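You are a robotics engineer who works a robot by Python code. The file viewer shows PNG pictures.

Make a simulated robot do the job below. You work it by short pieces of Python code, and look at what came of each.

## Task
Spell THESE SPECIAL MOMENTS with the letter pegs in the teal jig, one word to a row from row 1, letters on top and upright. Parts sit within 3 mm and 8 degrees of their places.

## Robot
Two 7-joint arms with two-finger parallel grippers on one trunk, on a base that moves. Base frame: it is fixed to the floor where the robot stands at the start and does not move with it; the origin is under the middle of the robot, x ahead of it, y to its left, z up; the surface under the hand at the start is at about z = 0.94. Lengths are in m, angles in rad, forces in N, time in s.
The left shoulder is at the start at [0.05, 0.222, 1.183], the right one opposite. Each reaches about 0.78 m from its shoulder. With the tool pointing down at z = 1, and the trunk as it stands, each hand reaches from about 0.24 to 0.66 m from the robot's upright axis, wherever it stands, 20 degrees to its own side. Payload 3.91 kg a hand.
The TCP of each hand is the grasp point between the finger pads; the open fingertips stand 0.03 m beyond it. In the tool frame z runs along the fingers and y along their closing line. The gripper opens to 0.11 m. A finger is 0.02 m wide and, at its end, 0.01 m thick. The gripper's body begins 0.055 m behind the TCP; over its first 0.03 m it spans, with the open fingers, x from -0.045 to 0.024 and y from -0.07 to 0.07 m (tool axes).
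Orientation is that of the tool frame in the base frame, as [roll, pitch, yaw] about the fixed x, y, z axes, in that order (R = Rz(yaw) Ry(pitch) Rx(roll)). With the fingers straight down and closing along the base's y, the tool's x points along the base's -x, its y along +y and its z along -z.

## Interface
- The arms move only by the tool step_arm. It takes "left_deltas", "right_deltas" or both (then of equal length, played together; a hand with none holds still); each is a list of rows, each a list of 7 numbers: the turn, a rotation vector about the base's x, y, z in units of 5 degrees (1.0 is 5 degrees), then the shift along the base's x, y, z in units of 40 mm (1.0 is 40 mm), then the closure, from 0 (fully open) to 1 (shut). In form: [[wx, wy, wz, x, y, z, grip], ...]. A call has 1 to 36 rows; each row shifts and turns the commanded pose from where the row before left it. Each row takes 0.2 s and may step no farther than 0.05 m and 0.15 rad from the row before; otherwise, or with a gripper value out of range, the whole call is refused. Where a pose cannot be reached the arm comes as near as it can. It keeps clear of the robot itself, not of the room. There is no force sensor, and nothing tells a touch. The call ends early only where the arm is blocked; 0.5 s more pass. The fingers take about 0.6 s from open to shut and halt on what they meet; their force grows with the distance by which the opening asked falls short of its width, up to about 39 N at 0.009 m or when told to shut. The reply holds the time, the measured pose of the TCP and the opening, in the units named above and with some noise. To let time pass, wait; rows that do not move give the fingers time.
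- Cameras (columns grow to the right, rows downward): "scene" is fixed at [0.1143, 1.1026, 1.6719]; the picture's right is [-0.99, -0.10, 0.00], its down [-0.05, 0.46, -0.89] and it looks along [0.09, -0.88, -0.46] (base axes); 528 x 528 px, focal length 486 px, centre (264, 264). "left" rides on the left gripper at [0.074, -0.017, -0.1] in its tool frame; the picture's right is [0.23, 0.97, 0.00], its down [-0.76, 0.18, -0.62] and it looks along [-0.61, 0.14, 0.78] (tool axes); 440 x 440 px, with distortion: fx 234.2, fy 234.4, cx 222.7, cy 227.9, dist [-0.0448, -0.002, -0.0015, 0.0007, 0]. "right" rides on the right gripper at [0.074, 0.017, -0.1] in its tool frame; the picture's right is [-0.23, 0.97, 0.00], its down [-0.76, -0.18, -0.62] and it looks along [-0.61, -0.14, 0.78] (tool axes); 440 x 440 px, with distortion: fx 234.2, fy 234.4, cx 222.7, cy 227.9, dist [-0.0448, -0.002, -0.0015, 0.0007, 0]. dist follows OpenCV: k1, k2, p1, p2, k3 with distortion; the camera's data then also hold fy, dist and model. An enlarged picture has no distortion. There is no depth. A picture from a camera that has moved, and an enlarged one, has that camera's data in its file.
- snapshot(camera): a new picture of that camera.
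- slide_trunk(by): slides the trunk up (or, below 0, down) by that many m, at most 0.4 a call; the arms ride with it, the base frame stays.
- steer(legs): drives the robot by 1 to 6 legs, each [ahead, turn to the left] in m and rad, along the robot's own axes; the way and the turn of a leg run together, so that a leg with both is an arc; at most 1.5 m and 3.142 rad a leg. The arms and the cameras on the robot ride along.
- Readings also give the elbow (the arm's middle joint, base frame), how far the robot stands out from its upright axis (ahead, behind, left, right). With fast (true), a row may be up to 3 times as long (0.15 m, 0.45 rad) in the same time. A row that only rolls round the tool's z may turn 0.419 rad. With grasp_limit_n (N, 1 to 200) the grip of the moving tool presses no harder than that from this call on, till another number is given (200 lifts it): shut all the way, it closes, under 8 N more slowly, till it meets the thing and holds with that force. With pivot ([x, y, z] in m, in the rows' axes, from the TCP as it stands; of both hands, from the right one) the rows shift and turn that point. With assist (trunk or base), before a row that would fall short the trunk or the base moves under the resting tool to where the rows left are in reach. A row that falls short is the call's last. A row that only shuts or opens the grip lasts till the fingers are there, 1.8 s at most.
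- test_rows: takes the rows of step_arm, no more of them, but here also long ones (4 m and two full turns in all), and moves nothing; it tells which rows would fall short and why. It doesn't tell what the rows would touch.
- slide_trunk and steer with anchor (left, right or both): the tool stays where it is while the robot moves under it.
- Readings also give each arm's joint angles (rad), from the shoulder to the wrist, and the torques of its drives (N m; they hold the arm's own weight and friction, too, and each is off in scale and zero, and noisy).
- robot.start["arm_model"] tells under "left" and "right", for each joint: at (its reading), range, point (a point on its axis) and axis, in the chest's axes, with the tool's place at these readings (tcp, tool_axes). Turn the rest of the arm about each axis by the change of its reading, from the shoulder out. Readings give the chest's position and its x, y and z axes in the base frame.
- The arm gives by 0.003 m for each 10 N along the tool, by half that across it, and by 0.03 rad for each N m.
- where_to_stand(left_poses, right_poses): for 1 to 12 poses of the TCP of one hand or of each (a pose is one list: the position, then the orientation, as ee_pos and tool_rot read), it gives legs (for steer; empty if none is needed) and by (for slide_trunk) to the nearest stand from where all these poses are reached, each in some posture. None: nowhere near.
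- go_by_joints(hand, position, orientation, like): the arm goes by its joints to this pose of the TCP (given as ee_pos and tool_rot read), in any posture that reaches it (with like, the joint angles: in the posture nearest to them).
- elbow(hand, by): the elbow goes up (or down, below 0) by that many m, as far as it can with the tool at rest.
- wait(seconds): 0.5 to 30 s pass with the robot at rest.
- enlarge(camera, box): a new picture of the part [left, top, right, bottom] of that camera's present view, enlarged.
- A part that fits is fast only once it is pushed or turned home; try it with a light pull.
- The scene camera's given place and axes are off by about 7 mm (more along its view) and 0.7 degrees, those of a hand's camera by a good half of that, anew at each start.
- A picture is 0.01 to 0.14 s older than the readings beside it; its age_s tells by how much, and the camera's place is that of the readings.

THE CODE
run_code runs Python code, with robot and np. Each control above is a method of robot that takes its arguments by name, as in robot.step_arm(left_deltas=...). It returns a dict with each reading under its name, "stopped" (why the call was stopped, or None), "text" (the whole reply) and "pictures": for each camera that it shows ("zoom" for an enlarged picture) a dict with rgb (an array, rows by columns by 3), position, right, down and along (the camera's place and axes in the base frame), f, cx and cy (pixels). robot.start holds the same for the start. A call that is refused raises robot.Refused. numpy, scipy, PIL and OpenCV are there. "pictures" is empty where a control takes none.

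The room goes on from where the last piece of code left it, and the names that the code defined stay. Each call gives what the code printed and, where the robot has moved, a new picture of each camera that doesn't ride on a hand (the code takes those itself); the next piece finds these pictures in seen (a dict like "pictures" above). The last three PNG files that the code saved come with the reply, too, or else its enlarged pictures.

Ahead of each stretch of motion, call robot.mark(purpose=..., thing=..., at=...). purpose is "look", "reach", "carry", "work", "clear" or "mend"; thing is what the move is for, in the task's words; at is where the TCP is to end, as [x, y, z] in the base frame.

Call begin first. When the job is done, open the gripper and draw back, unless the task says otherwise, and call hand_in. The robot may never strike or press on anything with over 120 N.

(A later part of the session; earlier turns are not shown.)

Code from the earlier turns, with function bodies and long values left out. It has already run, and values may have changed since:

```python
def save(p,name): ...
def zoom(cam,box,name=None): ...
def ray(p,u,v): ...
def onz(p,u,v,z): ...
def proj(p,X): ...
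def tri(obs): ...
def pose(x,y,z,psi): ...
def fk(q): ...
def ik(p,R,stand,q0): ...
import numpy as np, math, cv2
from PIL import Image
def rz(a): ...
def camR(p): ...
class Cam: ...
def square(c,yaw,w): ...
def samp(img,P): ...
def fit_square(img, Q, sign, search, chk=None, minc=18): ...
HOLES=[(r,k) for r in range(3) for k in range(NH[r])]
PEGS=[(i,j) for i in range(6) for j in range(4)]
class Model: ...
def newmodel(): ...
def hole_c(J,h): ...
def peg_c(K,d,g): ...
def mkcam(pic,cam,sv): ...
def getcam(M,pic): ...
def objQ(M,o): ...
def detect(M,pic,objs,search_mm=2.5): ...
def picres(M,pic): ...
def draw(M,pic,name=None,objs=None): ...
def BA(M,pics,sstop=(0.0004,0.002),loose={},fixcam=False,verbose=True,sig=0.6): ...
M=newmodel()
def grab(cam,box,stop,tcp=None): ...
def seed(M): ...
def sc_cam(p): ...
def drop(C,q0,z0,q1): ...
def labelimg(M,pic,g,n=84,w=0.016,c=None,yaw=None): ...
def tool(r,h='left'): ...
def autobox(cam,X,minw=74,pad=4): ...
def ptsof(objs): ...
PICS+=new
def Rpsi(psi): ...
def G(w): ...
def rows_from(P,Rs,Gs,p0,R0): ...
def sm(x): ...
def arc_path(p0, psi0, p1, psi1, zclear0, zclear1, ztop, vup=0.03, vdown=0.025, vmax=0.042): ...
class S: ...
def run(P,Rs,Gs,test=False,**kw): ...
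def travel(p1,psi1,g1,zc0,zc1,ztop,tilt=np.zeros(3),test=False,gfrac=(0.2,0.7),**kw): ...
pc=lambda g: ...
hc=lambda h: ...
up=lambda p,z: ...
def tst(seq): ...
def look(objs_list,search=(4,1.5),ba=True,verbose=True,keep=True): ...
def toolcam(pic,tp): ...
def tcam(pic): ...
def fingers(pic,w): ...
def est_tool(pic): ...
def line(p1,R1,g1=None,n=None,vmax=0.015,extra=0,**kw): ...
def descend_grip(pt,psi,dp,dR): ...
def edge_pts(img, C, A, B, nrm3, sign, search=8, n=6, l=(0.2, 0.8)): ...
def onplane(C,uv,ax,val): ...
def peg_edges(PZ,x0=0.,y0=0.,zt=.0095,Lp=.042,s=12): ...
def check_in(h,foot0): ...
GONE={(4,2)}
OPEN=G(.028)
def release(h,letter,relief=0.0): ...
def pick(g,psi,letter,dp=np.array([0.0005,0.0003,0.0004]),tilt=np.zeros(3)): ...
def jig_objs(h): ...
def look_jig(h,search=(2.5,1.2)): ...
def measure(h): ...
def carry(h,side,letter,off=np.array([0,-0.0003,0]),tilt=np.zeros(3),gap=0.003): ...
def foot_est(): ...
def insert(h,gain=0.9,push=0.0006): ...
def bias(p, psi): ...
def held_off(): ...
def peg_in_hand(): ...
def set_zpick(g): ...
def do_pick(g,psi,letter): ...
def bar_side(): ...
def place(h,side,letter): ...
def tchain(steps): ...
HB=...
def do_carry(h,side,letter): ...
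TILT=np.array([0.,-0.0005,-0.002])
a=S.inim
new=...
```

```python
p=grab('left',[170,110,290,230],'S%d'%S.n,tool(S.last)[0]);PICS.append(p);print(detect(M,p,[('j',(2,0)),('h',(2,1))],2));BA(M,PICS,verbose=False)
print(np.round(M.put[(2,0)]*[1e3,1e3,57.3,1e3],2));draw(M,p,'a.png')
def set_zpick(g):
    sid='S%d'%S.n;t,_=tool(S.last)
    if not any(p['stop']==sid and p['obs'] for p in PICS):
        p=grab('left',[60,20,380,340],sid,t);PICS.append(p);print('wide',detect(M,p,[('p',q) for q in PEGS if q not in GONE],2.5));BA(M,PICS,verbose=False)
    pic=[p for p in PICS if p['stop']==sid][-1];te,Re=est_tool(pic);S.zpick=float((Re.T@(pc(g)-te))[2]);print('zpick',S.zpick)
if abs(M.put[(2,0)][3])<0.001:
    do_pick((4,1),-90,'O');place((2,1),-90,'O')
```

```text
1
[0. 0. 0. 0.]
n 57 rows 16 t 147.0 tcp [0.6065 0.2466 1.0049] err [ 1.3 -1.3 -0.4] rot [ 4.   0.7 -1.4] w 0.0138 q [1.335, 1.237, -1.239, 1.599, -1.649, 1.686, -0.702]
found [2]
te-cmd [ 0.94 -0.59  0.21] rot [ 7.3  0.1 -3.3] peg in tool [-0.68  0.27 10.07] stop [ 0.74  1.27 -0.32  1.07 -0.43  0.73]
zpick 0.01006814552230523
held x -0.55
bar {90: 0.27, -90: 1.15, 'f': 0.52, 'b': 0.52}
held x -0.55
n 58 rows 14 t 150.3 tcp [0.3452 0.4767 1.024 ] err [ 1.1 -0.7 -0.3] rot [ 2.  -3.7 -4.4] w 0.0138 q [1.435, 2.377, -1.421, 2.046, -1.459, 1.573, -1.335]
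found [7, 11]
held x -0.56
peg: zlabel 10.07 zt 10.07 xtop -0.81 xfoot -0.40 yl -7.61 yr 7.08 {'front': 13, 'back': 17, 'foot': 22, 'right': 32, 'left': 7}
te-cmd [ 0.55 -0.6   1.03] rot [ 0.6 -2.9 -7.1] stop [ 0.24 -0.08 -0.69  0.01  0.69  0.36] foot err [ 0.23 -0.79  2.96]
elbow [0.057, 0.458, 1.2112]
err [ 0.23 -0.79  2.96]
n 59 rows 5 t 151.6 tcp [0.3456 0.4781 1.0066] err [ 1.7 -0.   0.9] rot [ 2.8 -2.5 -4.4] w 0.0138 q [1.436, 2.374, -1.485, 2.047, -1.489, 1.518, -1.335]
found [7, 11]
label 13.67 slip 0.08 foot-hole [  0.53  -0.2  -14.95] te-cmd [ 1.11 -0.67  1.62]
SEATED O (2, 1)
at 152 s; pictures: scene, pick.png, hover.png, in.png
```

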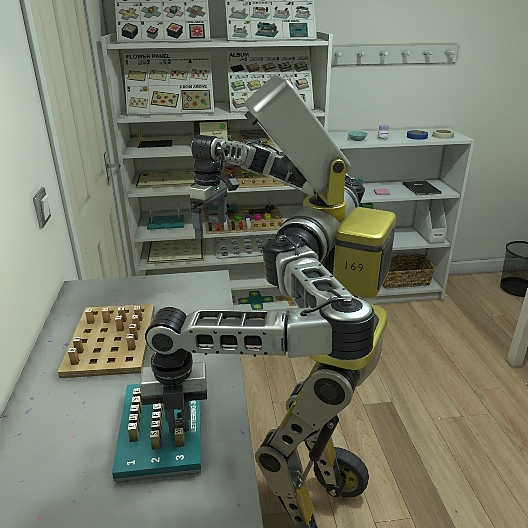

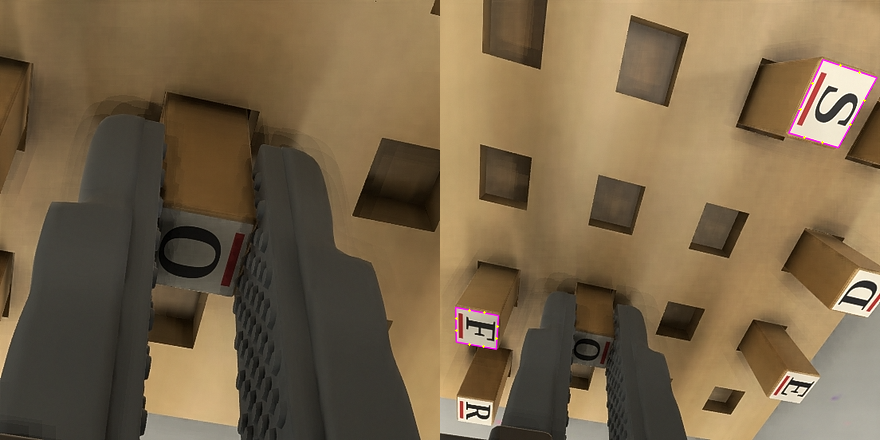

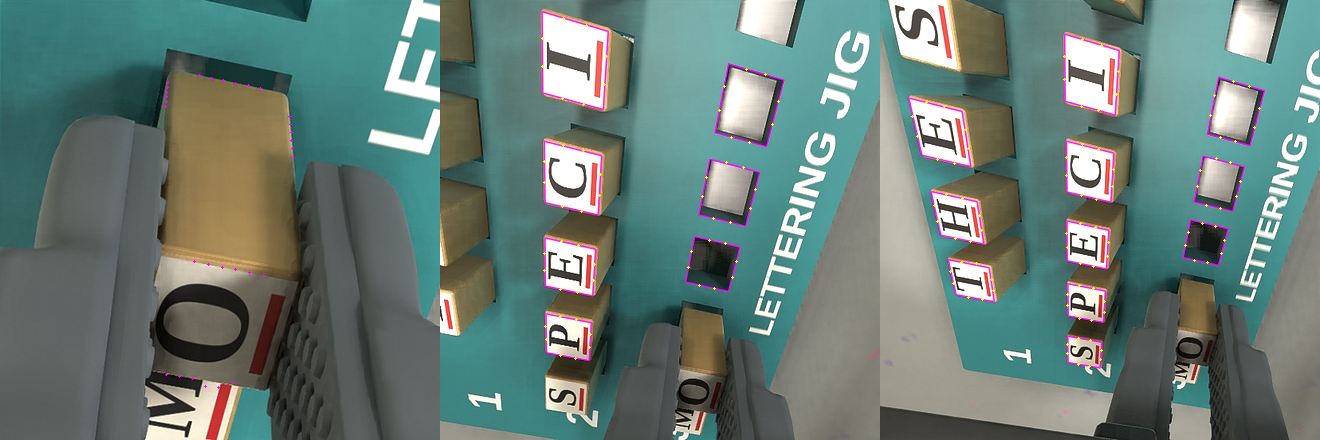

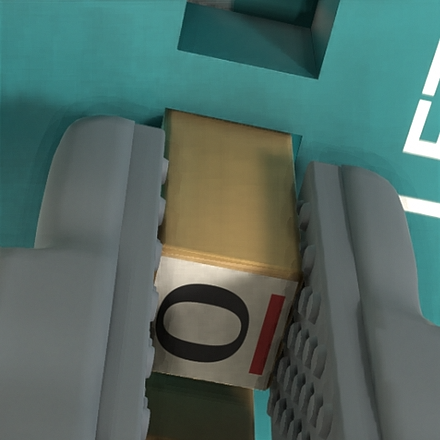

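```python
release((2,1),'O');do_pick((1,0),-90,'M');place((2,2),90,'M');a=S.inim
print({k:np.round(M.put[k]*[1e3,1e3,57.3,1e3],2) for k in[(2,0),(2,1)]});draw(M,PICS[-1],'b.png')
release((2,2),'M');do_pick((4,3),90,'E');place((2,3),-90,'E')
Image.fromarray(np.hstack([a,S.inim,np.array(Image.open('b.png'))])).save('in.png')
```

```text
n 60 rows 1 t 152.2 tcp [0.3458 0.4779 1.0062] err [ 1.9 -0.2  0.5] rot [ 3.5 -1.3  1.6] w 0.0283 q [1.436, 2.374, -1.485, 2.049, -1.491, 1.517, -1.328]
n 61 rows 18 t 156.9 tcp [0.6678 0.1389 1.0051] err [-0.4  0.5  0. ] rot [2.8 1.7 2.9] w 0.0141 q [1.403, 0.827, -1.232, 1.253, -1.749, 1.738, -0.651]
found [1]
te-cmd [0.85 0.81 0.86] rot [1.  1.7 0.1] peg in tool [ 0.79  0.49 10.54] stop [ 0.73  0.36  0.47  0.42  0.91 -0.17]
zpick 0.010542675972746397
held x 1.23
bar {90: 1.02, -90: 0.53, 'f': 0.52, 'b': 0.52}
held x 1.23
n 62 rows 27 t 162.7 tcp [0.3512 0.4563 1.0244] err [ 1.2 -0.5  0.1] rot [ 0.4  3.3 -3.6] w 0.0141 q [1.422, 2.353, -1.407, 2.101, -1.45, 1.571, 1.888]
found [5, 8]
held x 1.16
peg: zlabel 10.14 zt 10.34 xtop 0.76 xfoot -0.60 yl -7.87 yr 7.45 {'front': 16, 'back': 48, 'foot': 5, 'right': 2, 'left': 17}
te-cmd [ 1.82 -1.68  0.98] rot [-1.8  2.8 -4.7] stop [ 0.85 -0.59  0.98 -0.07 -1.62  0.32] foot err [ 1.06 -0.17  2.5 ]
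elbow [0.0633, 0.4601, 1.2139]
err [ 1.06 -0.17  2.5 ]
n 63 rows 5 t 164.0 tcp [0.35   0.4572 1.0071] err [0.9 0.3 0.9] rot [ 0.4  3.3 -3.6] w 0.0141 q [1.433, 2.354, -1.47, 2.105, -1.484, 1.527, 1.887]
found [5, 7]
label 13.76 slip -0.03 foot-hole [ -0.07   0.32 -14.93] te-cmd [ 1.69 -1.35  1.63]
SEATED M (2, 2)
{(2, 0): array([-0.22,  0.08, -0.26, -0.22]), (2, 1): array([ 0.48, -0.52, -0.17, -0.05])}
n 64 rows 1 t 164.5 tcp [0.35   0.4571 1.007 ] err [0.9 0.2 0.8] rot [ 0.4  3.3 -3.6] w 0.028 q [1.431, 2.354, -1.47, 2.107, -1.484, 1.527, 1.887]
n 65 rows 14 t 168.4 tcp [0.5259 0.2337 1.0061] err [-0.3  0.7  0.9] rot [-3.1  0.5  1.6] w 0.0141 q [1.229, 1.415, -1.159, 1.97, -1.588, 1.658, 2.642]
found [0]
wide 0
zpick 0.009639585453792229
held x 0.59
bar {90: 0.51, -90: 1.34, 'f': 0.52, 'b': 0.54}
held x 0.59
n 66 rows 26 t 174.1 tcp [0.3558 0.4337 1.0242] err [ 1.3 -0.7  0. ] rot [ 4.5 -1.1  1. ] w 0.0141 q [1.447, 2.334, -1.396, 2.166, -1.456, 1.59, -1.162]
found [7, 14]
held x 0.53
peg: zlabel 10.49 zt 10.07 xtop 0.29 xfoot 0.40 yl -7.71 yr 7.06 {'front': 11, 'back': 18, 'foot': 19, 'right': 31, 'left': 9}
te-cmd [0.74 0.09 0.94] rot [ 3.5 -3.9 -0.1] stop [0.14 0.5  0.26 0.32 0.08 0.  ] foot err [0.36 0.93 2.56]
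elbow [0.0669, 0.4638, 1.2052]
err [0.36 0.93 2.56]
n 67 rows 5 t 175.3 tcp [0.3559 0.4343 1.007 ] err [1.7 0.7 1. ] rot [ 5.7 -5.9  4. ] w 0.0141 q [1.442, 2.334, -1.457, 2.175, -1.491, 1.534, -1.157]
found [7, 13]
label 13.66 slip -0.05 foot-hole [  0.56  -0.18 -14.37] te-cmd [ 1.28 -0.13  2.34]
SEATED E (2, 3)
at 175 s; pictures: scene, pick.png, hover.png, in.png
```

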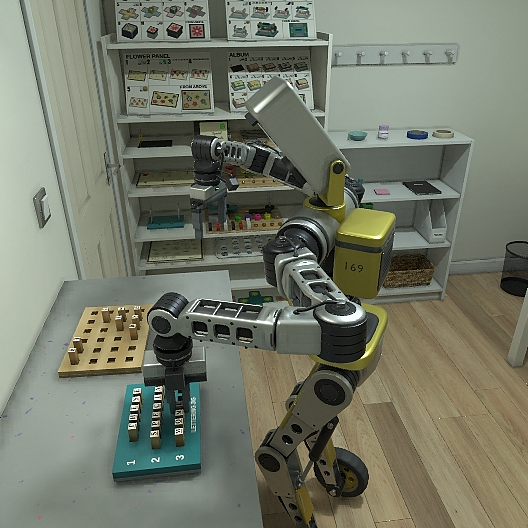

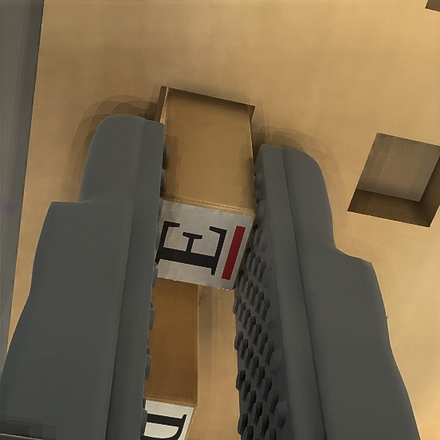

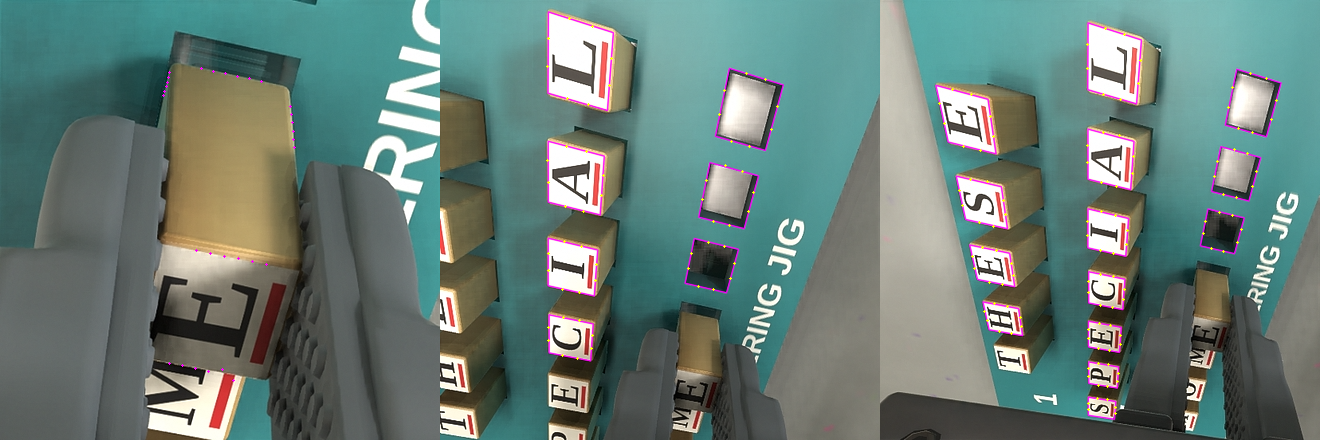

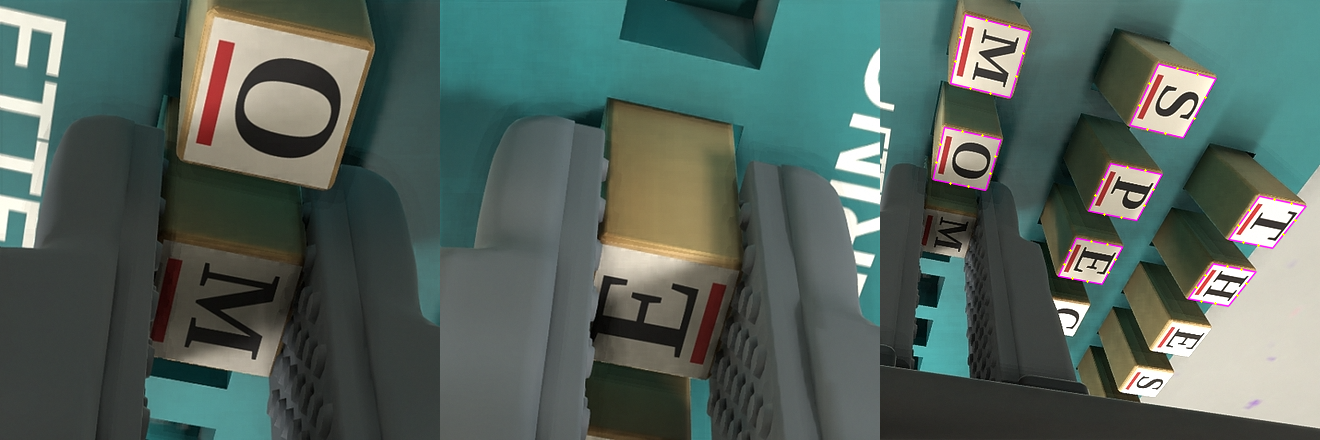

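```python
release((2,3),'E',0.001);do_pick((2,3),-90,'N');place((2,4),-90,'N');a=S.inim
release((2,4),'N');do_pick((1,2),0,'T');place((2,5),-90,'T')
Image.fromarray(np.hstack([a,S.inim])).save('in.png')
```

```text
n 68 rows 2 t 176.2 tcp [0.3559 0.4342 1.0065] err [ 1.7  0.6 -0.5] rot [ 5.7 -5.9  4. ] w 0.0278 q [1.442, 2.334, -1.457, 2.176, -1.491, 1.532, -1.157]
n 69 rows 15 t 180.3 tcp [0.5432 0.1553 1.005 ] err [ 0.6  1.7 -0.5] rot [ 4.4 -1.3  1.3] w 0.0142 q [1.319, 1.15, -1.201, 1.908, -1.625, 1.738, -0.311]
found [3]
te-cmd [ 0.89 -0.16  0.96] rot [ 3.3 -1.7 -1.8] peg in tool [-0.2   0.31 10.56] stop [ 0.48  0.54 -0.25 -0.44 -0.21  2.03]
zpick 0.0105566636074508
held x -0.13
bar {90: 0.39, -90: 1.16, 'f': 0.54, 'b': 0.52}
held x -0.12
n 70 rows 13 t 183.3 tcp [0.3625 0.4106 1.0239] err [ 2.1 -0.2 -0.5] rot [-0.1  1.1  3.2] w 0.0142 q [1.449, 2.293, -1.393, 2.224, -1.454, 1.59, -1.066]
found [5, 11]
held x -0.16
peg: zlabel 11.60 zt 10.56 xtop -0.71 xfoot -0.57 yl -7.79 yr 7.16 {'front': 10, 'back': 0, 'foot': 23, 'right': 32, 'left': 7}
te-cmd [1.19 0.13 0.61] rot [-0.7 -0.5  1.8] stop [-0.71  0.05 -1.01  0.63  1.19 -1.95] foot err [0.72 0.33 1.67]
elbow [0.0781, 0.4671, 1.2048]
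err [0.72 0.33 1.67]
n 71 rows 5 t 184.7 tcp [0.3616 0.4101 1.0077] err [ 1.9 -0.4  0.5] rot [-0.1  1.1  3.2] w 0.0142 q [1.454, 2.297, -1.452, 2.231, -1.491, 1.548, -1.065]
found [5, 10]
label 13.81 slip -0.03 foot-hole [  0.24   0.16 -15.31] te-cmd [1.28 0.26 0.87]
SEATED N (2, 4)
n 72 rows 1 t 185.3 tcp [0.3616 0.4101 1.0076] err [ 1.9 -0.4  0.4] rot [-0.1  1.1  3.2] w 0.028 q [1.454, 2.297, -1.45, 2.231, -1.491, 1.548, -1.065]
n 73 rows 17 t 189.8 tcp [0.5899 0.1237 1.0051] err [-0.1  0.5 -0.5] rot [3.9 4.3 2.6] w 0.014 q [1.326, 0.963, -1.182, 1.665, -1.691, 1.775, 1.192]
found [2]
te-cmd [ 1.06 -0.66  0.12] rot [3.5 7.2 1.2] peg in tool [-0.66 -0.01  9.69] stop [ 0.73 -0.61  0.23 -0.24 -0.25 -0.14]
zpick 0.009686846006530895
held x -0.84
bar {90: 0.44, -90: 0.89, 'f': 0.52, 'b': 0.52}
held x -0.83
n 74 rows 16 t 193.4 tcp [0.3652 0.3885 1.0251] err [-0.4  0.5  0.5] rot [1.8 1.5 2.3] w 0.014 q [1.485, 2.255, -1.393, 2.278, -1.457, 1.621, -0.972]
found [3, 8]
held x -0.88
peg: zlabel 9.86 zt 9.77 xtop -0.95 xfoot -0.62 yl -7.25 yr 7.31 {'front': 11, 'back': 13, 'foot': 21, 'right': 30, 'left': 6}
te-cmd [-0.51  0.44  0.18] rot [-0.7 -1.6  0.5] stop [-0.51 -0.11  0.94 -0.41 -0.02 -0.08] foot err [-1.52  0.19  2.03]
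elbow [0.0922, 0.4727, 1.1951]
err [-1.52  0.19  2.03]
n 75 rows 5 t 194.6 tcp [0.3687 0.3888 1.007 ] err [1.8 1.  0. ] rot [1.8 1.5 2.3] w 0.014 q [1.471, 2.25, -1.452, 2.281, -1.497, 1.56, -0.969]
found [3, 7]
label 13.69 slip 0.00 foot-hole [  0.46  -0.35 -14.89] te-cmd [ 0.17 -0.02  0.88]
SEATED T (2, 5)
at 195 s; pictures: scene, pick.png, hover.png, in.png
```

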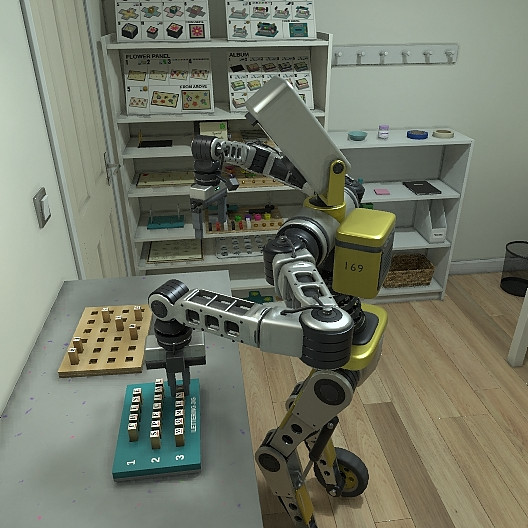

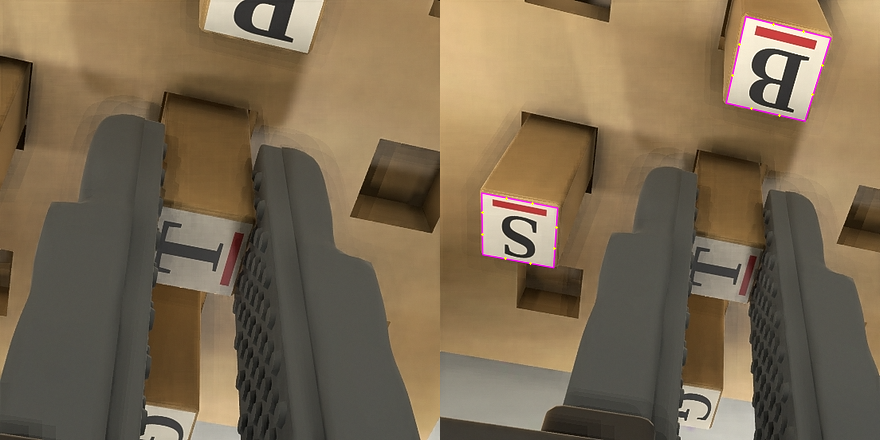

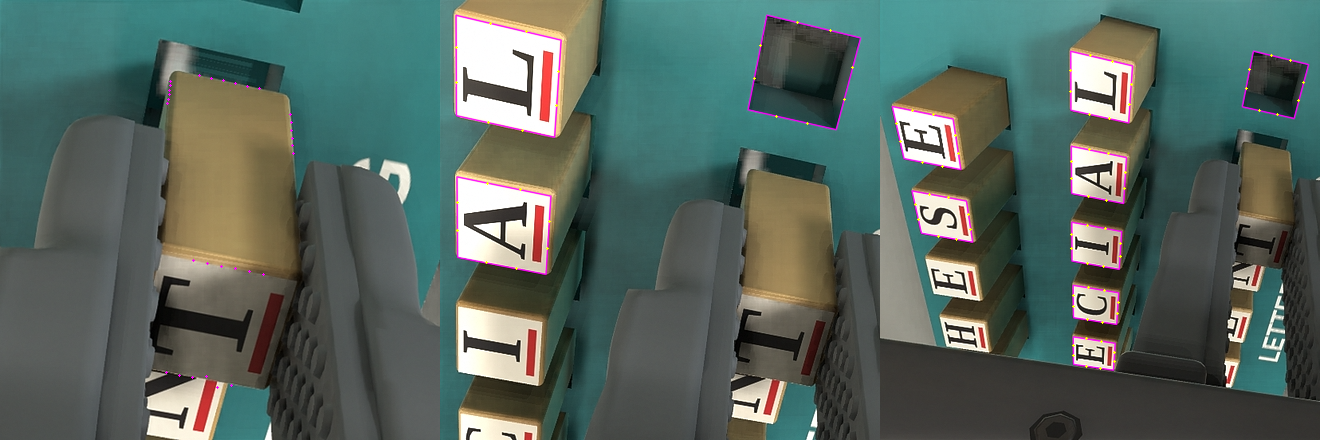

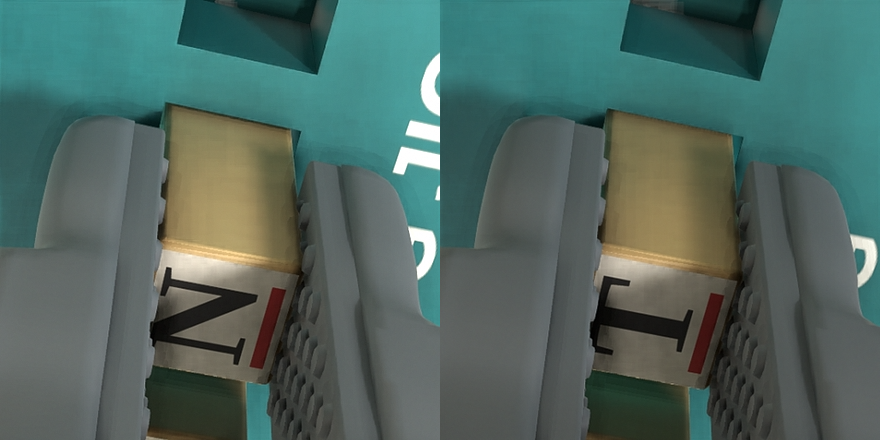

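```python
release((2,5),'T');do_pick((2,2),-90,'S');place((2,6),90,'S')
```

```text
n 76 rows 1 t 195.2 tcp [0.3672 0.3886 1.007 ] err [0.3 0.8 0. ] rot [1.8 1.5 2.3] w 0.0283 q [1.471, 2.248, -1.452, 2.279, -1.497, 1.56, -0.967]
n 77 rows 14 t 199.1 tcp [0.5823 0.1611 1.0046] err [ 0.6 -0.5 -1.2] rot [-3.3  1.5  2.5] w 0.0141 q [1.337, 1.1, -1.222, 1.733, -1.651, 1.724, -0.433]
found [2]
te-cmd [0.2  0.08 0.28] rot [-2.2  0.6  0.6] peg in tool [ 0.15 -0.42  9.94] stop [ 0.13  0.01  0.2   0.04 -0.36  1.04]
zpick 0.009938202528870987
held x 0.91
bar {90: 0.96, -90: 0.51, 'f': 0.52, 'b': 0.52}
held x 0.91
n 78 rows 27 t 205.0 tcp [0.3733 0.3678 1.0242] err [ 2.   0.3 -0.5] rot [-0.8 -0.3 -1.3] w 0.0141 q [1.428, 2.206, -1.342, 2.314, -1.431, 1.597, 2.253]
found [7, 11]
held x 0.99
peg: zlabel 7.62 zt 9.94 xtop 0.82 xfoot 1.44 yl -6.99 yr 6.69 {'front': 12, 'back': 2, 'foot': 0, 'right': 3, 'left': 14}
te-cmd [ 1.66 -1.04 -0.03] rot [-1.1 -0.5 -2.3] stop [ 0.74  0.26 -0.43  0.47  0.1   0.03] foot err [0.59 0.64 1.83]
elbow [0.1038, 0.474, 1.2031]
err [0.59 0.64 1.83]
n 79 rows 5 t 206.3 tcp [0.3725 0.3675 1.008 ] err [1.7 0.6 0.7] rot [ 1.1  0.2 -1.3] w 0.0141 q [1.412, 2.208, -1.4, 2.323, -1.473, 1.538, 2.255]
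found [7, 8]
label 13.87 slip -0.10 foot-hole [  0.46  -0.06 -14.86] te-cmd [ 2.06 -1.19  0.76]
SEATED S (2, 6)
at 206 s; pictures: scene, pick.png, hover.png, in.png
```

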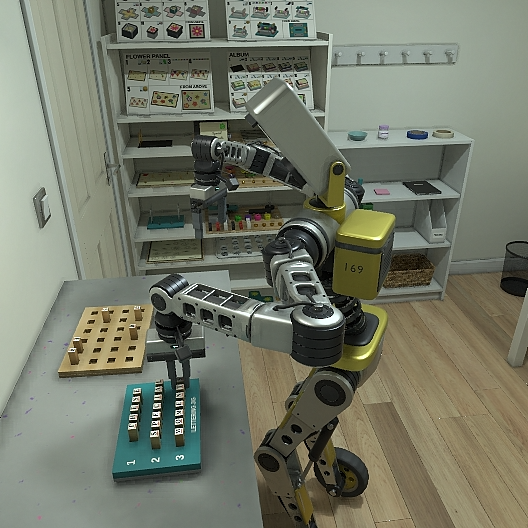

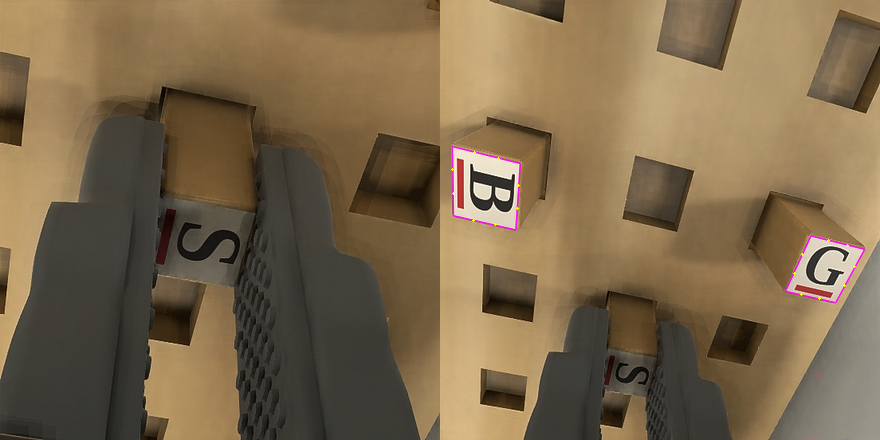

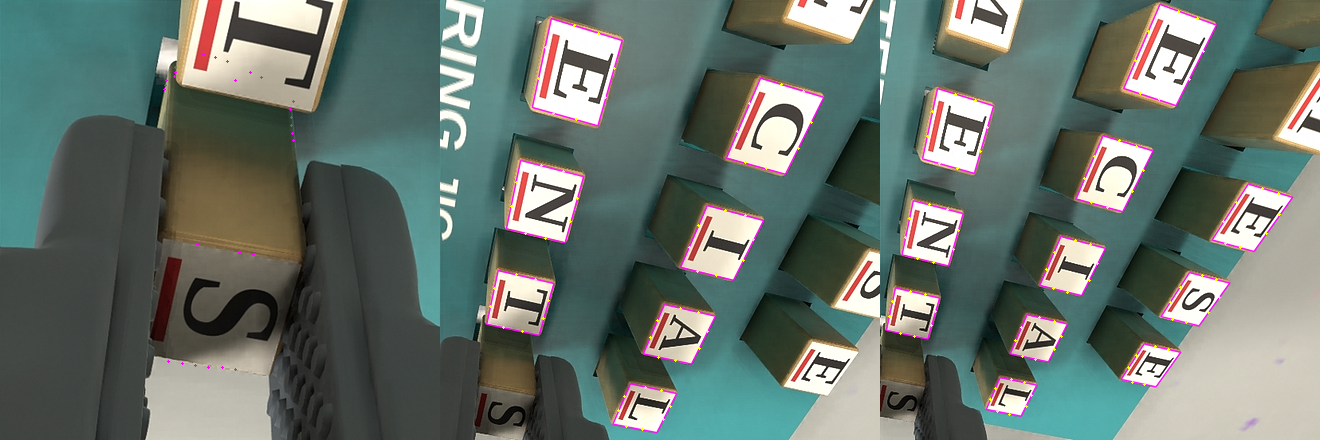

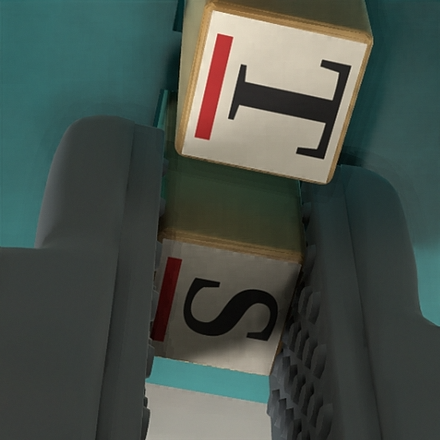

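```python
p0=S.p.copy();dzs=[0.012,0.032,0.058,0.085,0.108,0.122,0.127]
P_=[p0]+[p0+[0,0,d] for d in dzs];Gs=[OPEN,OPEN,OPEN,OPEN,0.45,0.15,0.0,0.0]
tx=run(P_,[S.R]*8,Gs,True)['text'];print(tx);assert 'every row' in tx
robot.mark(purpose='clear',thing='letter peg S',at=P_[-1].tolist())
r=run(P_,[S.R]*8,Gs);M.put[(2,6)]=np.zeros(4)
AJ=[('j',q) for q in HOLES]
new=look([AJ,[o for o in AJ if o[1][1]>=3],[o for o in AJ if o[1][1]<=3]],search=(2.5,1.2),verbose=False)
ps=grab('scene',[115,370,200,455],0);PICS.append(ps);print(detect(M,ps,AJ,1.5));BA(M,PICS,verbose=False)
word=['THESE','SPECIAL','MOMENTS']
for k in HOLES: print(word[k[0]][k[1]],k,np.round(M.put[k]*[1e3,1e3,57.3,1e3],2),sum(any(x[0]==('j',k) for x in p['obs']) for p in new+[ps]))
C=getcam(M,new[0]);Q=C.proj([M.jig[:3]+rz(M.jig[3])@np.array([a*.06,b*.09,.030]) for a,b in[(1,1),(1,-1),(-1,-1),(-1,1)]])-.5
H=cv2.getPerspectiveTransform(np.float32(Q),np.float32([[0,0],[900,0],[900,600],[0,600]]))
Image.fromarray(cv2.warpPerspective(new[0]['rgb'],H,(900,600),flags=cv2.INTER_CUBIC)).save('a.png')
Image.fromarray(np.hstack([draw(M,ps),zoom('scene',[55,285,160,390])['rgb']])).save('b.png')
```

```text
every row is in reach
n 80 rows 8 t 208.6 tcp [0.3699 0.3677 1.1343] err [-0.9  0.8 -0. ] rot [-2.   4.7 -2.3] w 0.11 q [1.164, 2.232, -0.81, 2.182, -1.11, 1.772, 2.225]
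found [15, 10, 8]
19
T (0, 0) [-0.5  -0.36  0.15  0.17] 3
H (0, 1) [0.11 0.43 0.01 0.18] 3
E (0, 2) [ 0.38 -0.26  0.11  0.2 ] 3
S (0, 3) [-0.14 -0.15 -0.09  0.23] 4
E (0, 4) [ 0.03 -0.32 -0.02  0.23] 3
S (1, 0) [ 0.45  0.19 -0.07  0.15] 1
P (1, 1) [ 0.19 -0.31  0.23  0.21] 1
E (1, 2) [ 0.3   0.18 -0.1   0.22] 3
C (1, 3) [0.18 0.49 0.1  0.26] 4
I (1, 4) [ 0.43  0.45 -0.2   0.25] 3
A (1, 5) [0.35 0.46 0.01 0.27] 3
L (1, 6) [ 0.33  0.41 -0.31  0.23] 3
M (2, 0) [-0.27  0.15 -0.28  0.12] 1
O (2, 1) [ 0.45 -0.47 -0.18  0.03] 1
M (2, 2) [ 0.07  0.44 -0.4   0.17] 3
E (2, 3) [ 0.43 -0.09 -0.14  0.12] 4
N (2, 4) [ 0.38 -0.16  0.33  0.22] 3
T (2, 5) [ 0.49 -0.52  0.    0.18] 3
S (2, 6) [ 0.46 -0.29  0.25  0.15] 3
at 209 s; pictures: scene, a.png, b.png
```

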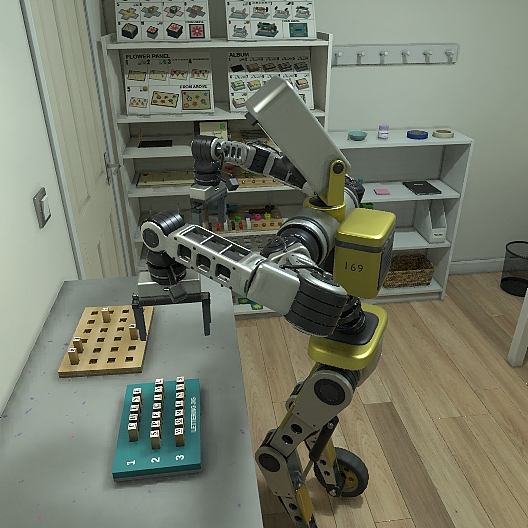

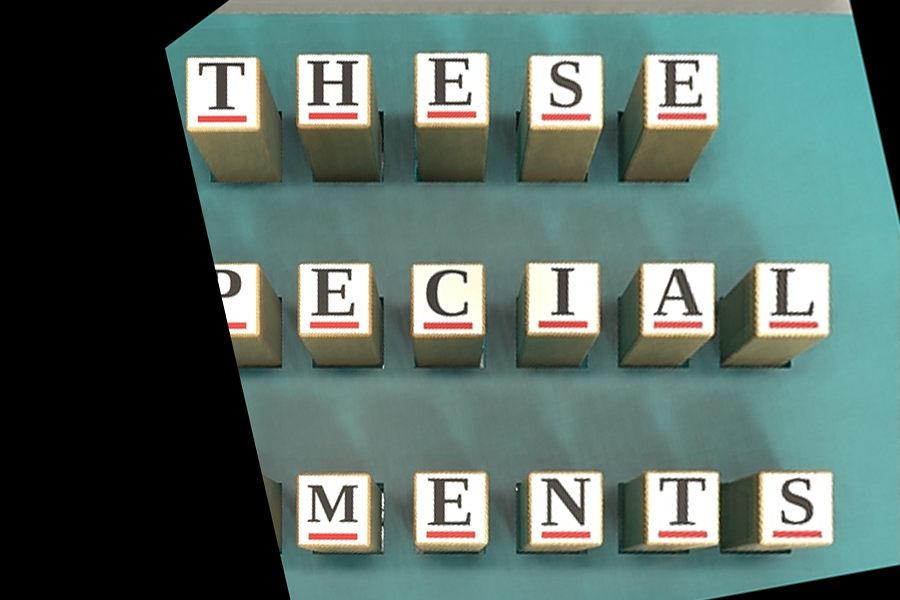

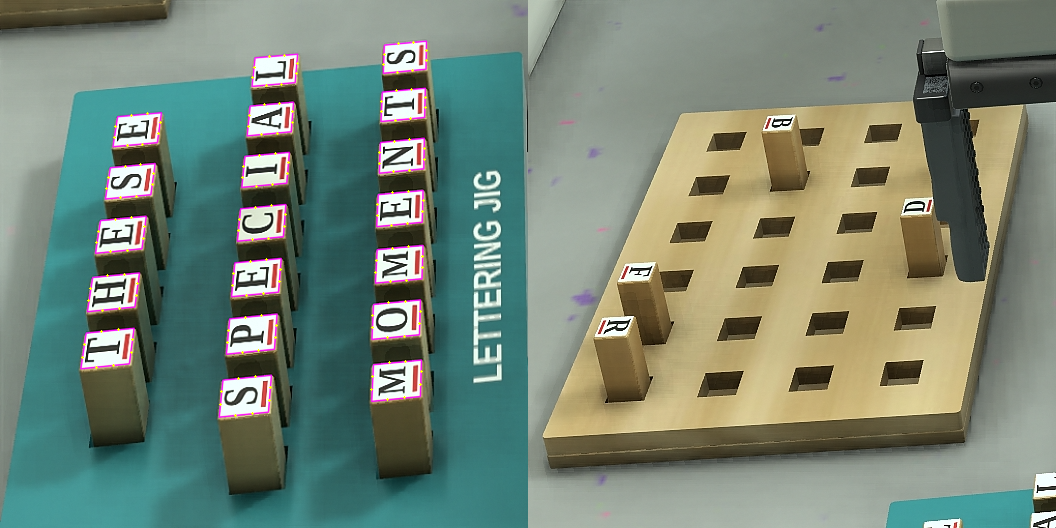

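Request:
hand_in()

```text
Handed in.
```

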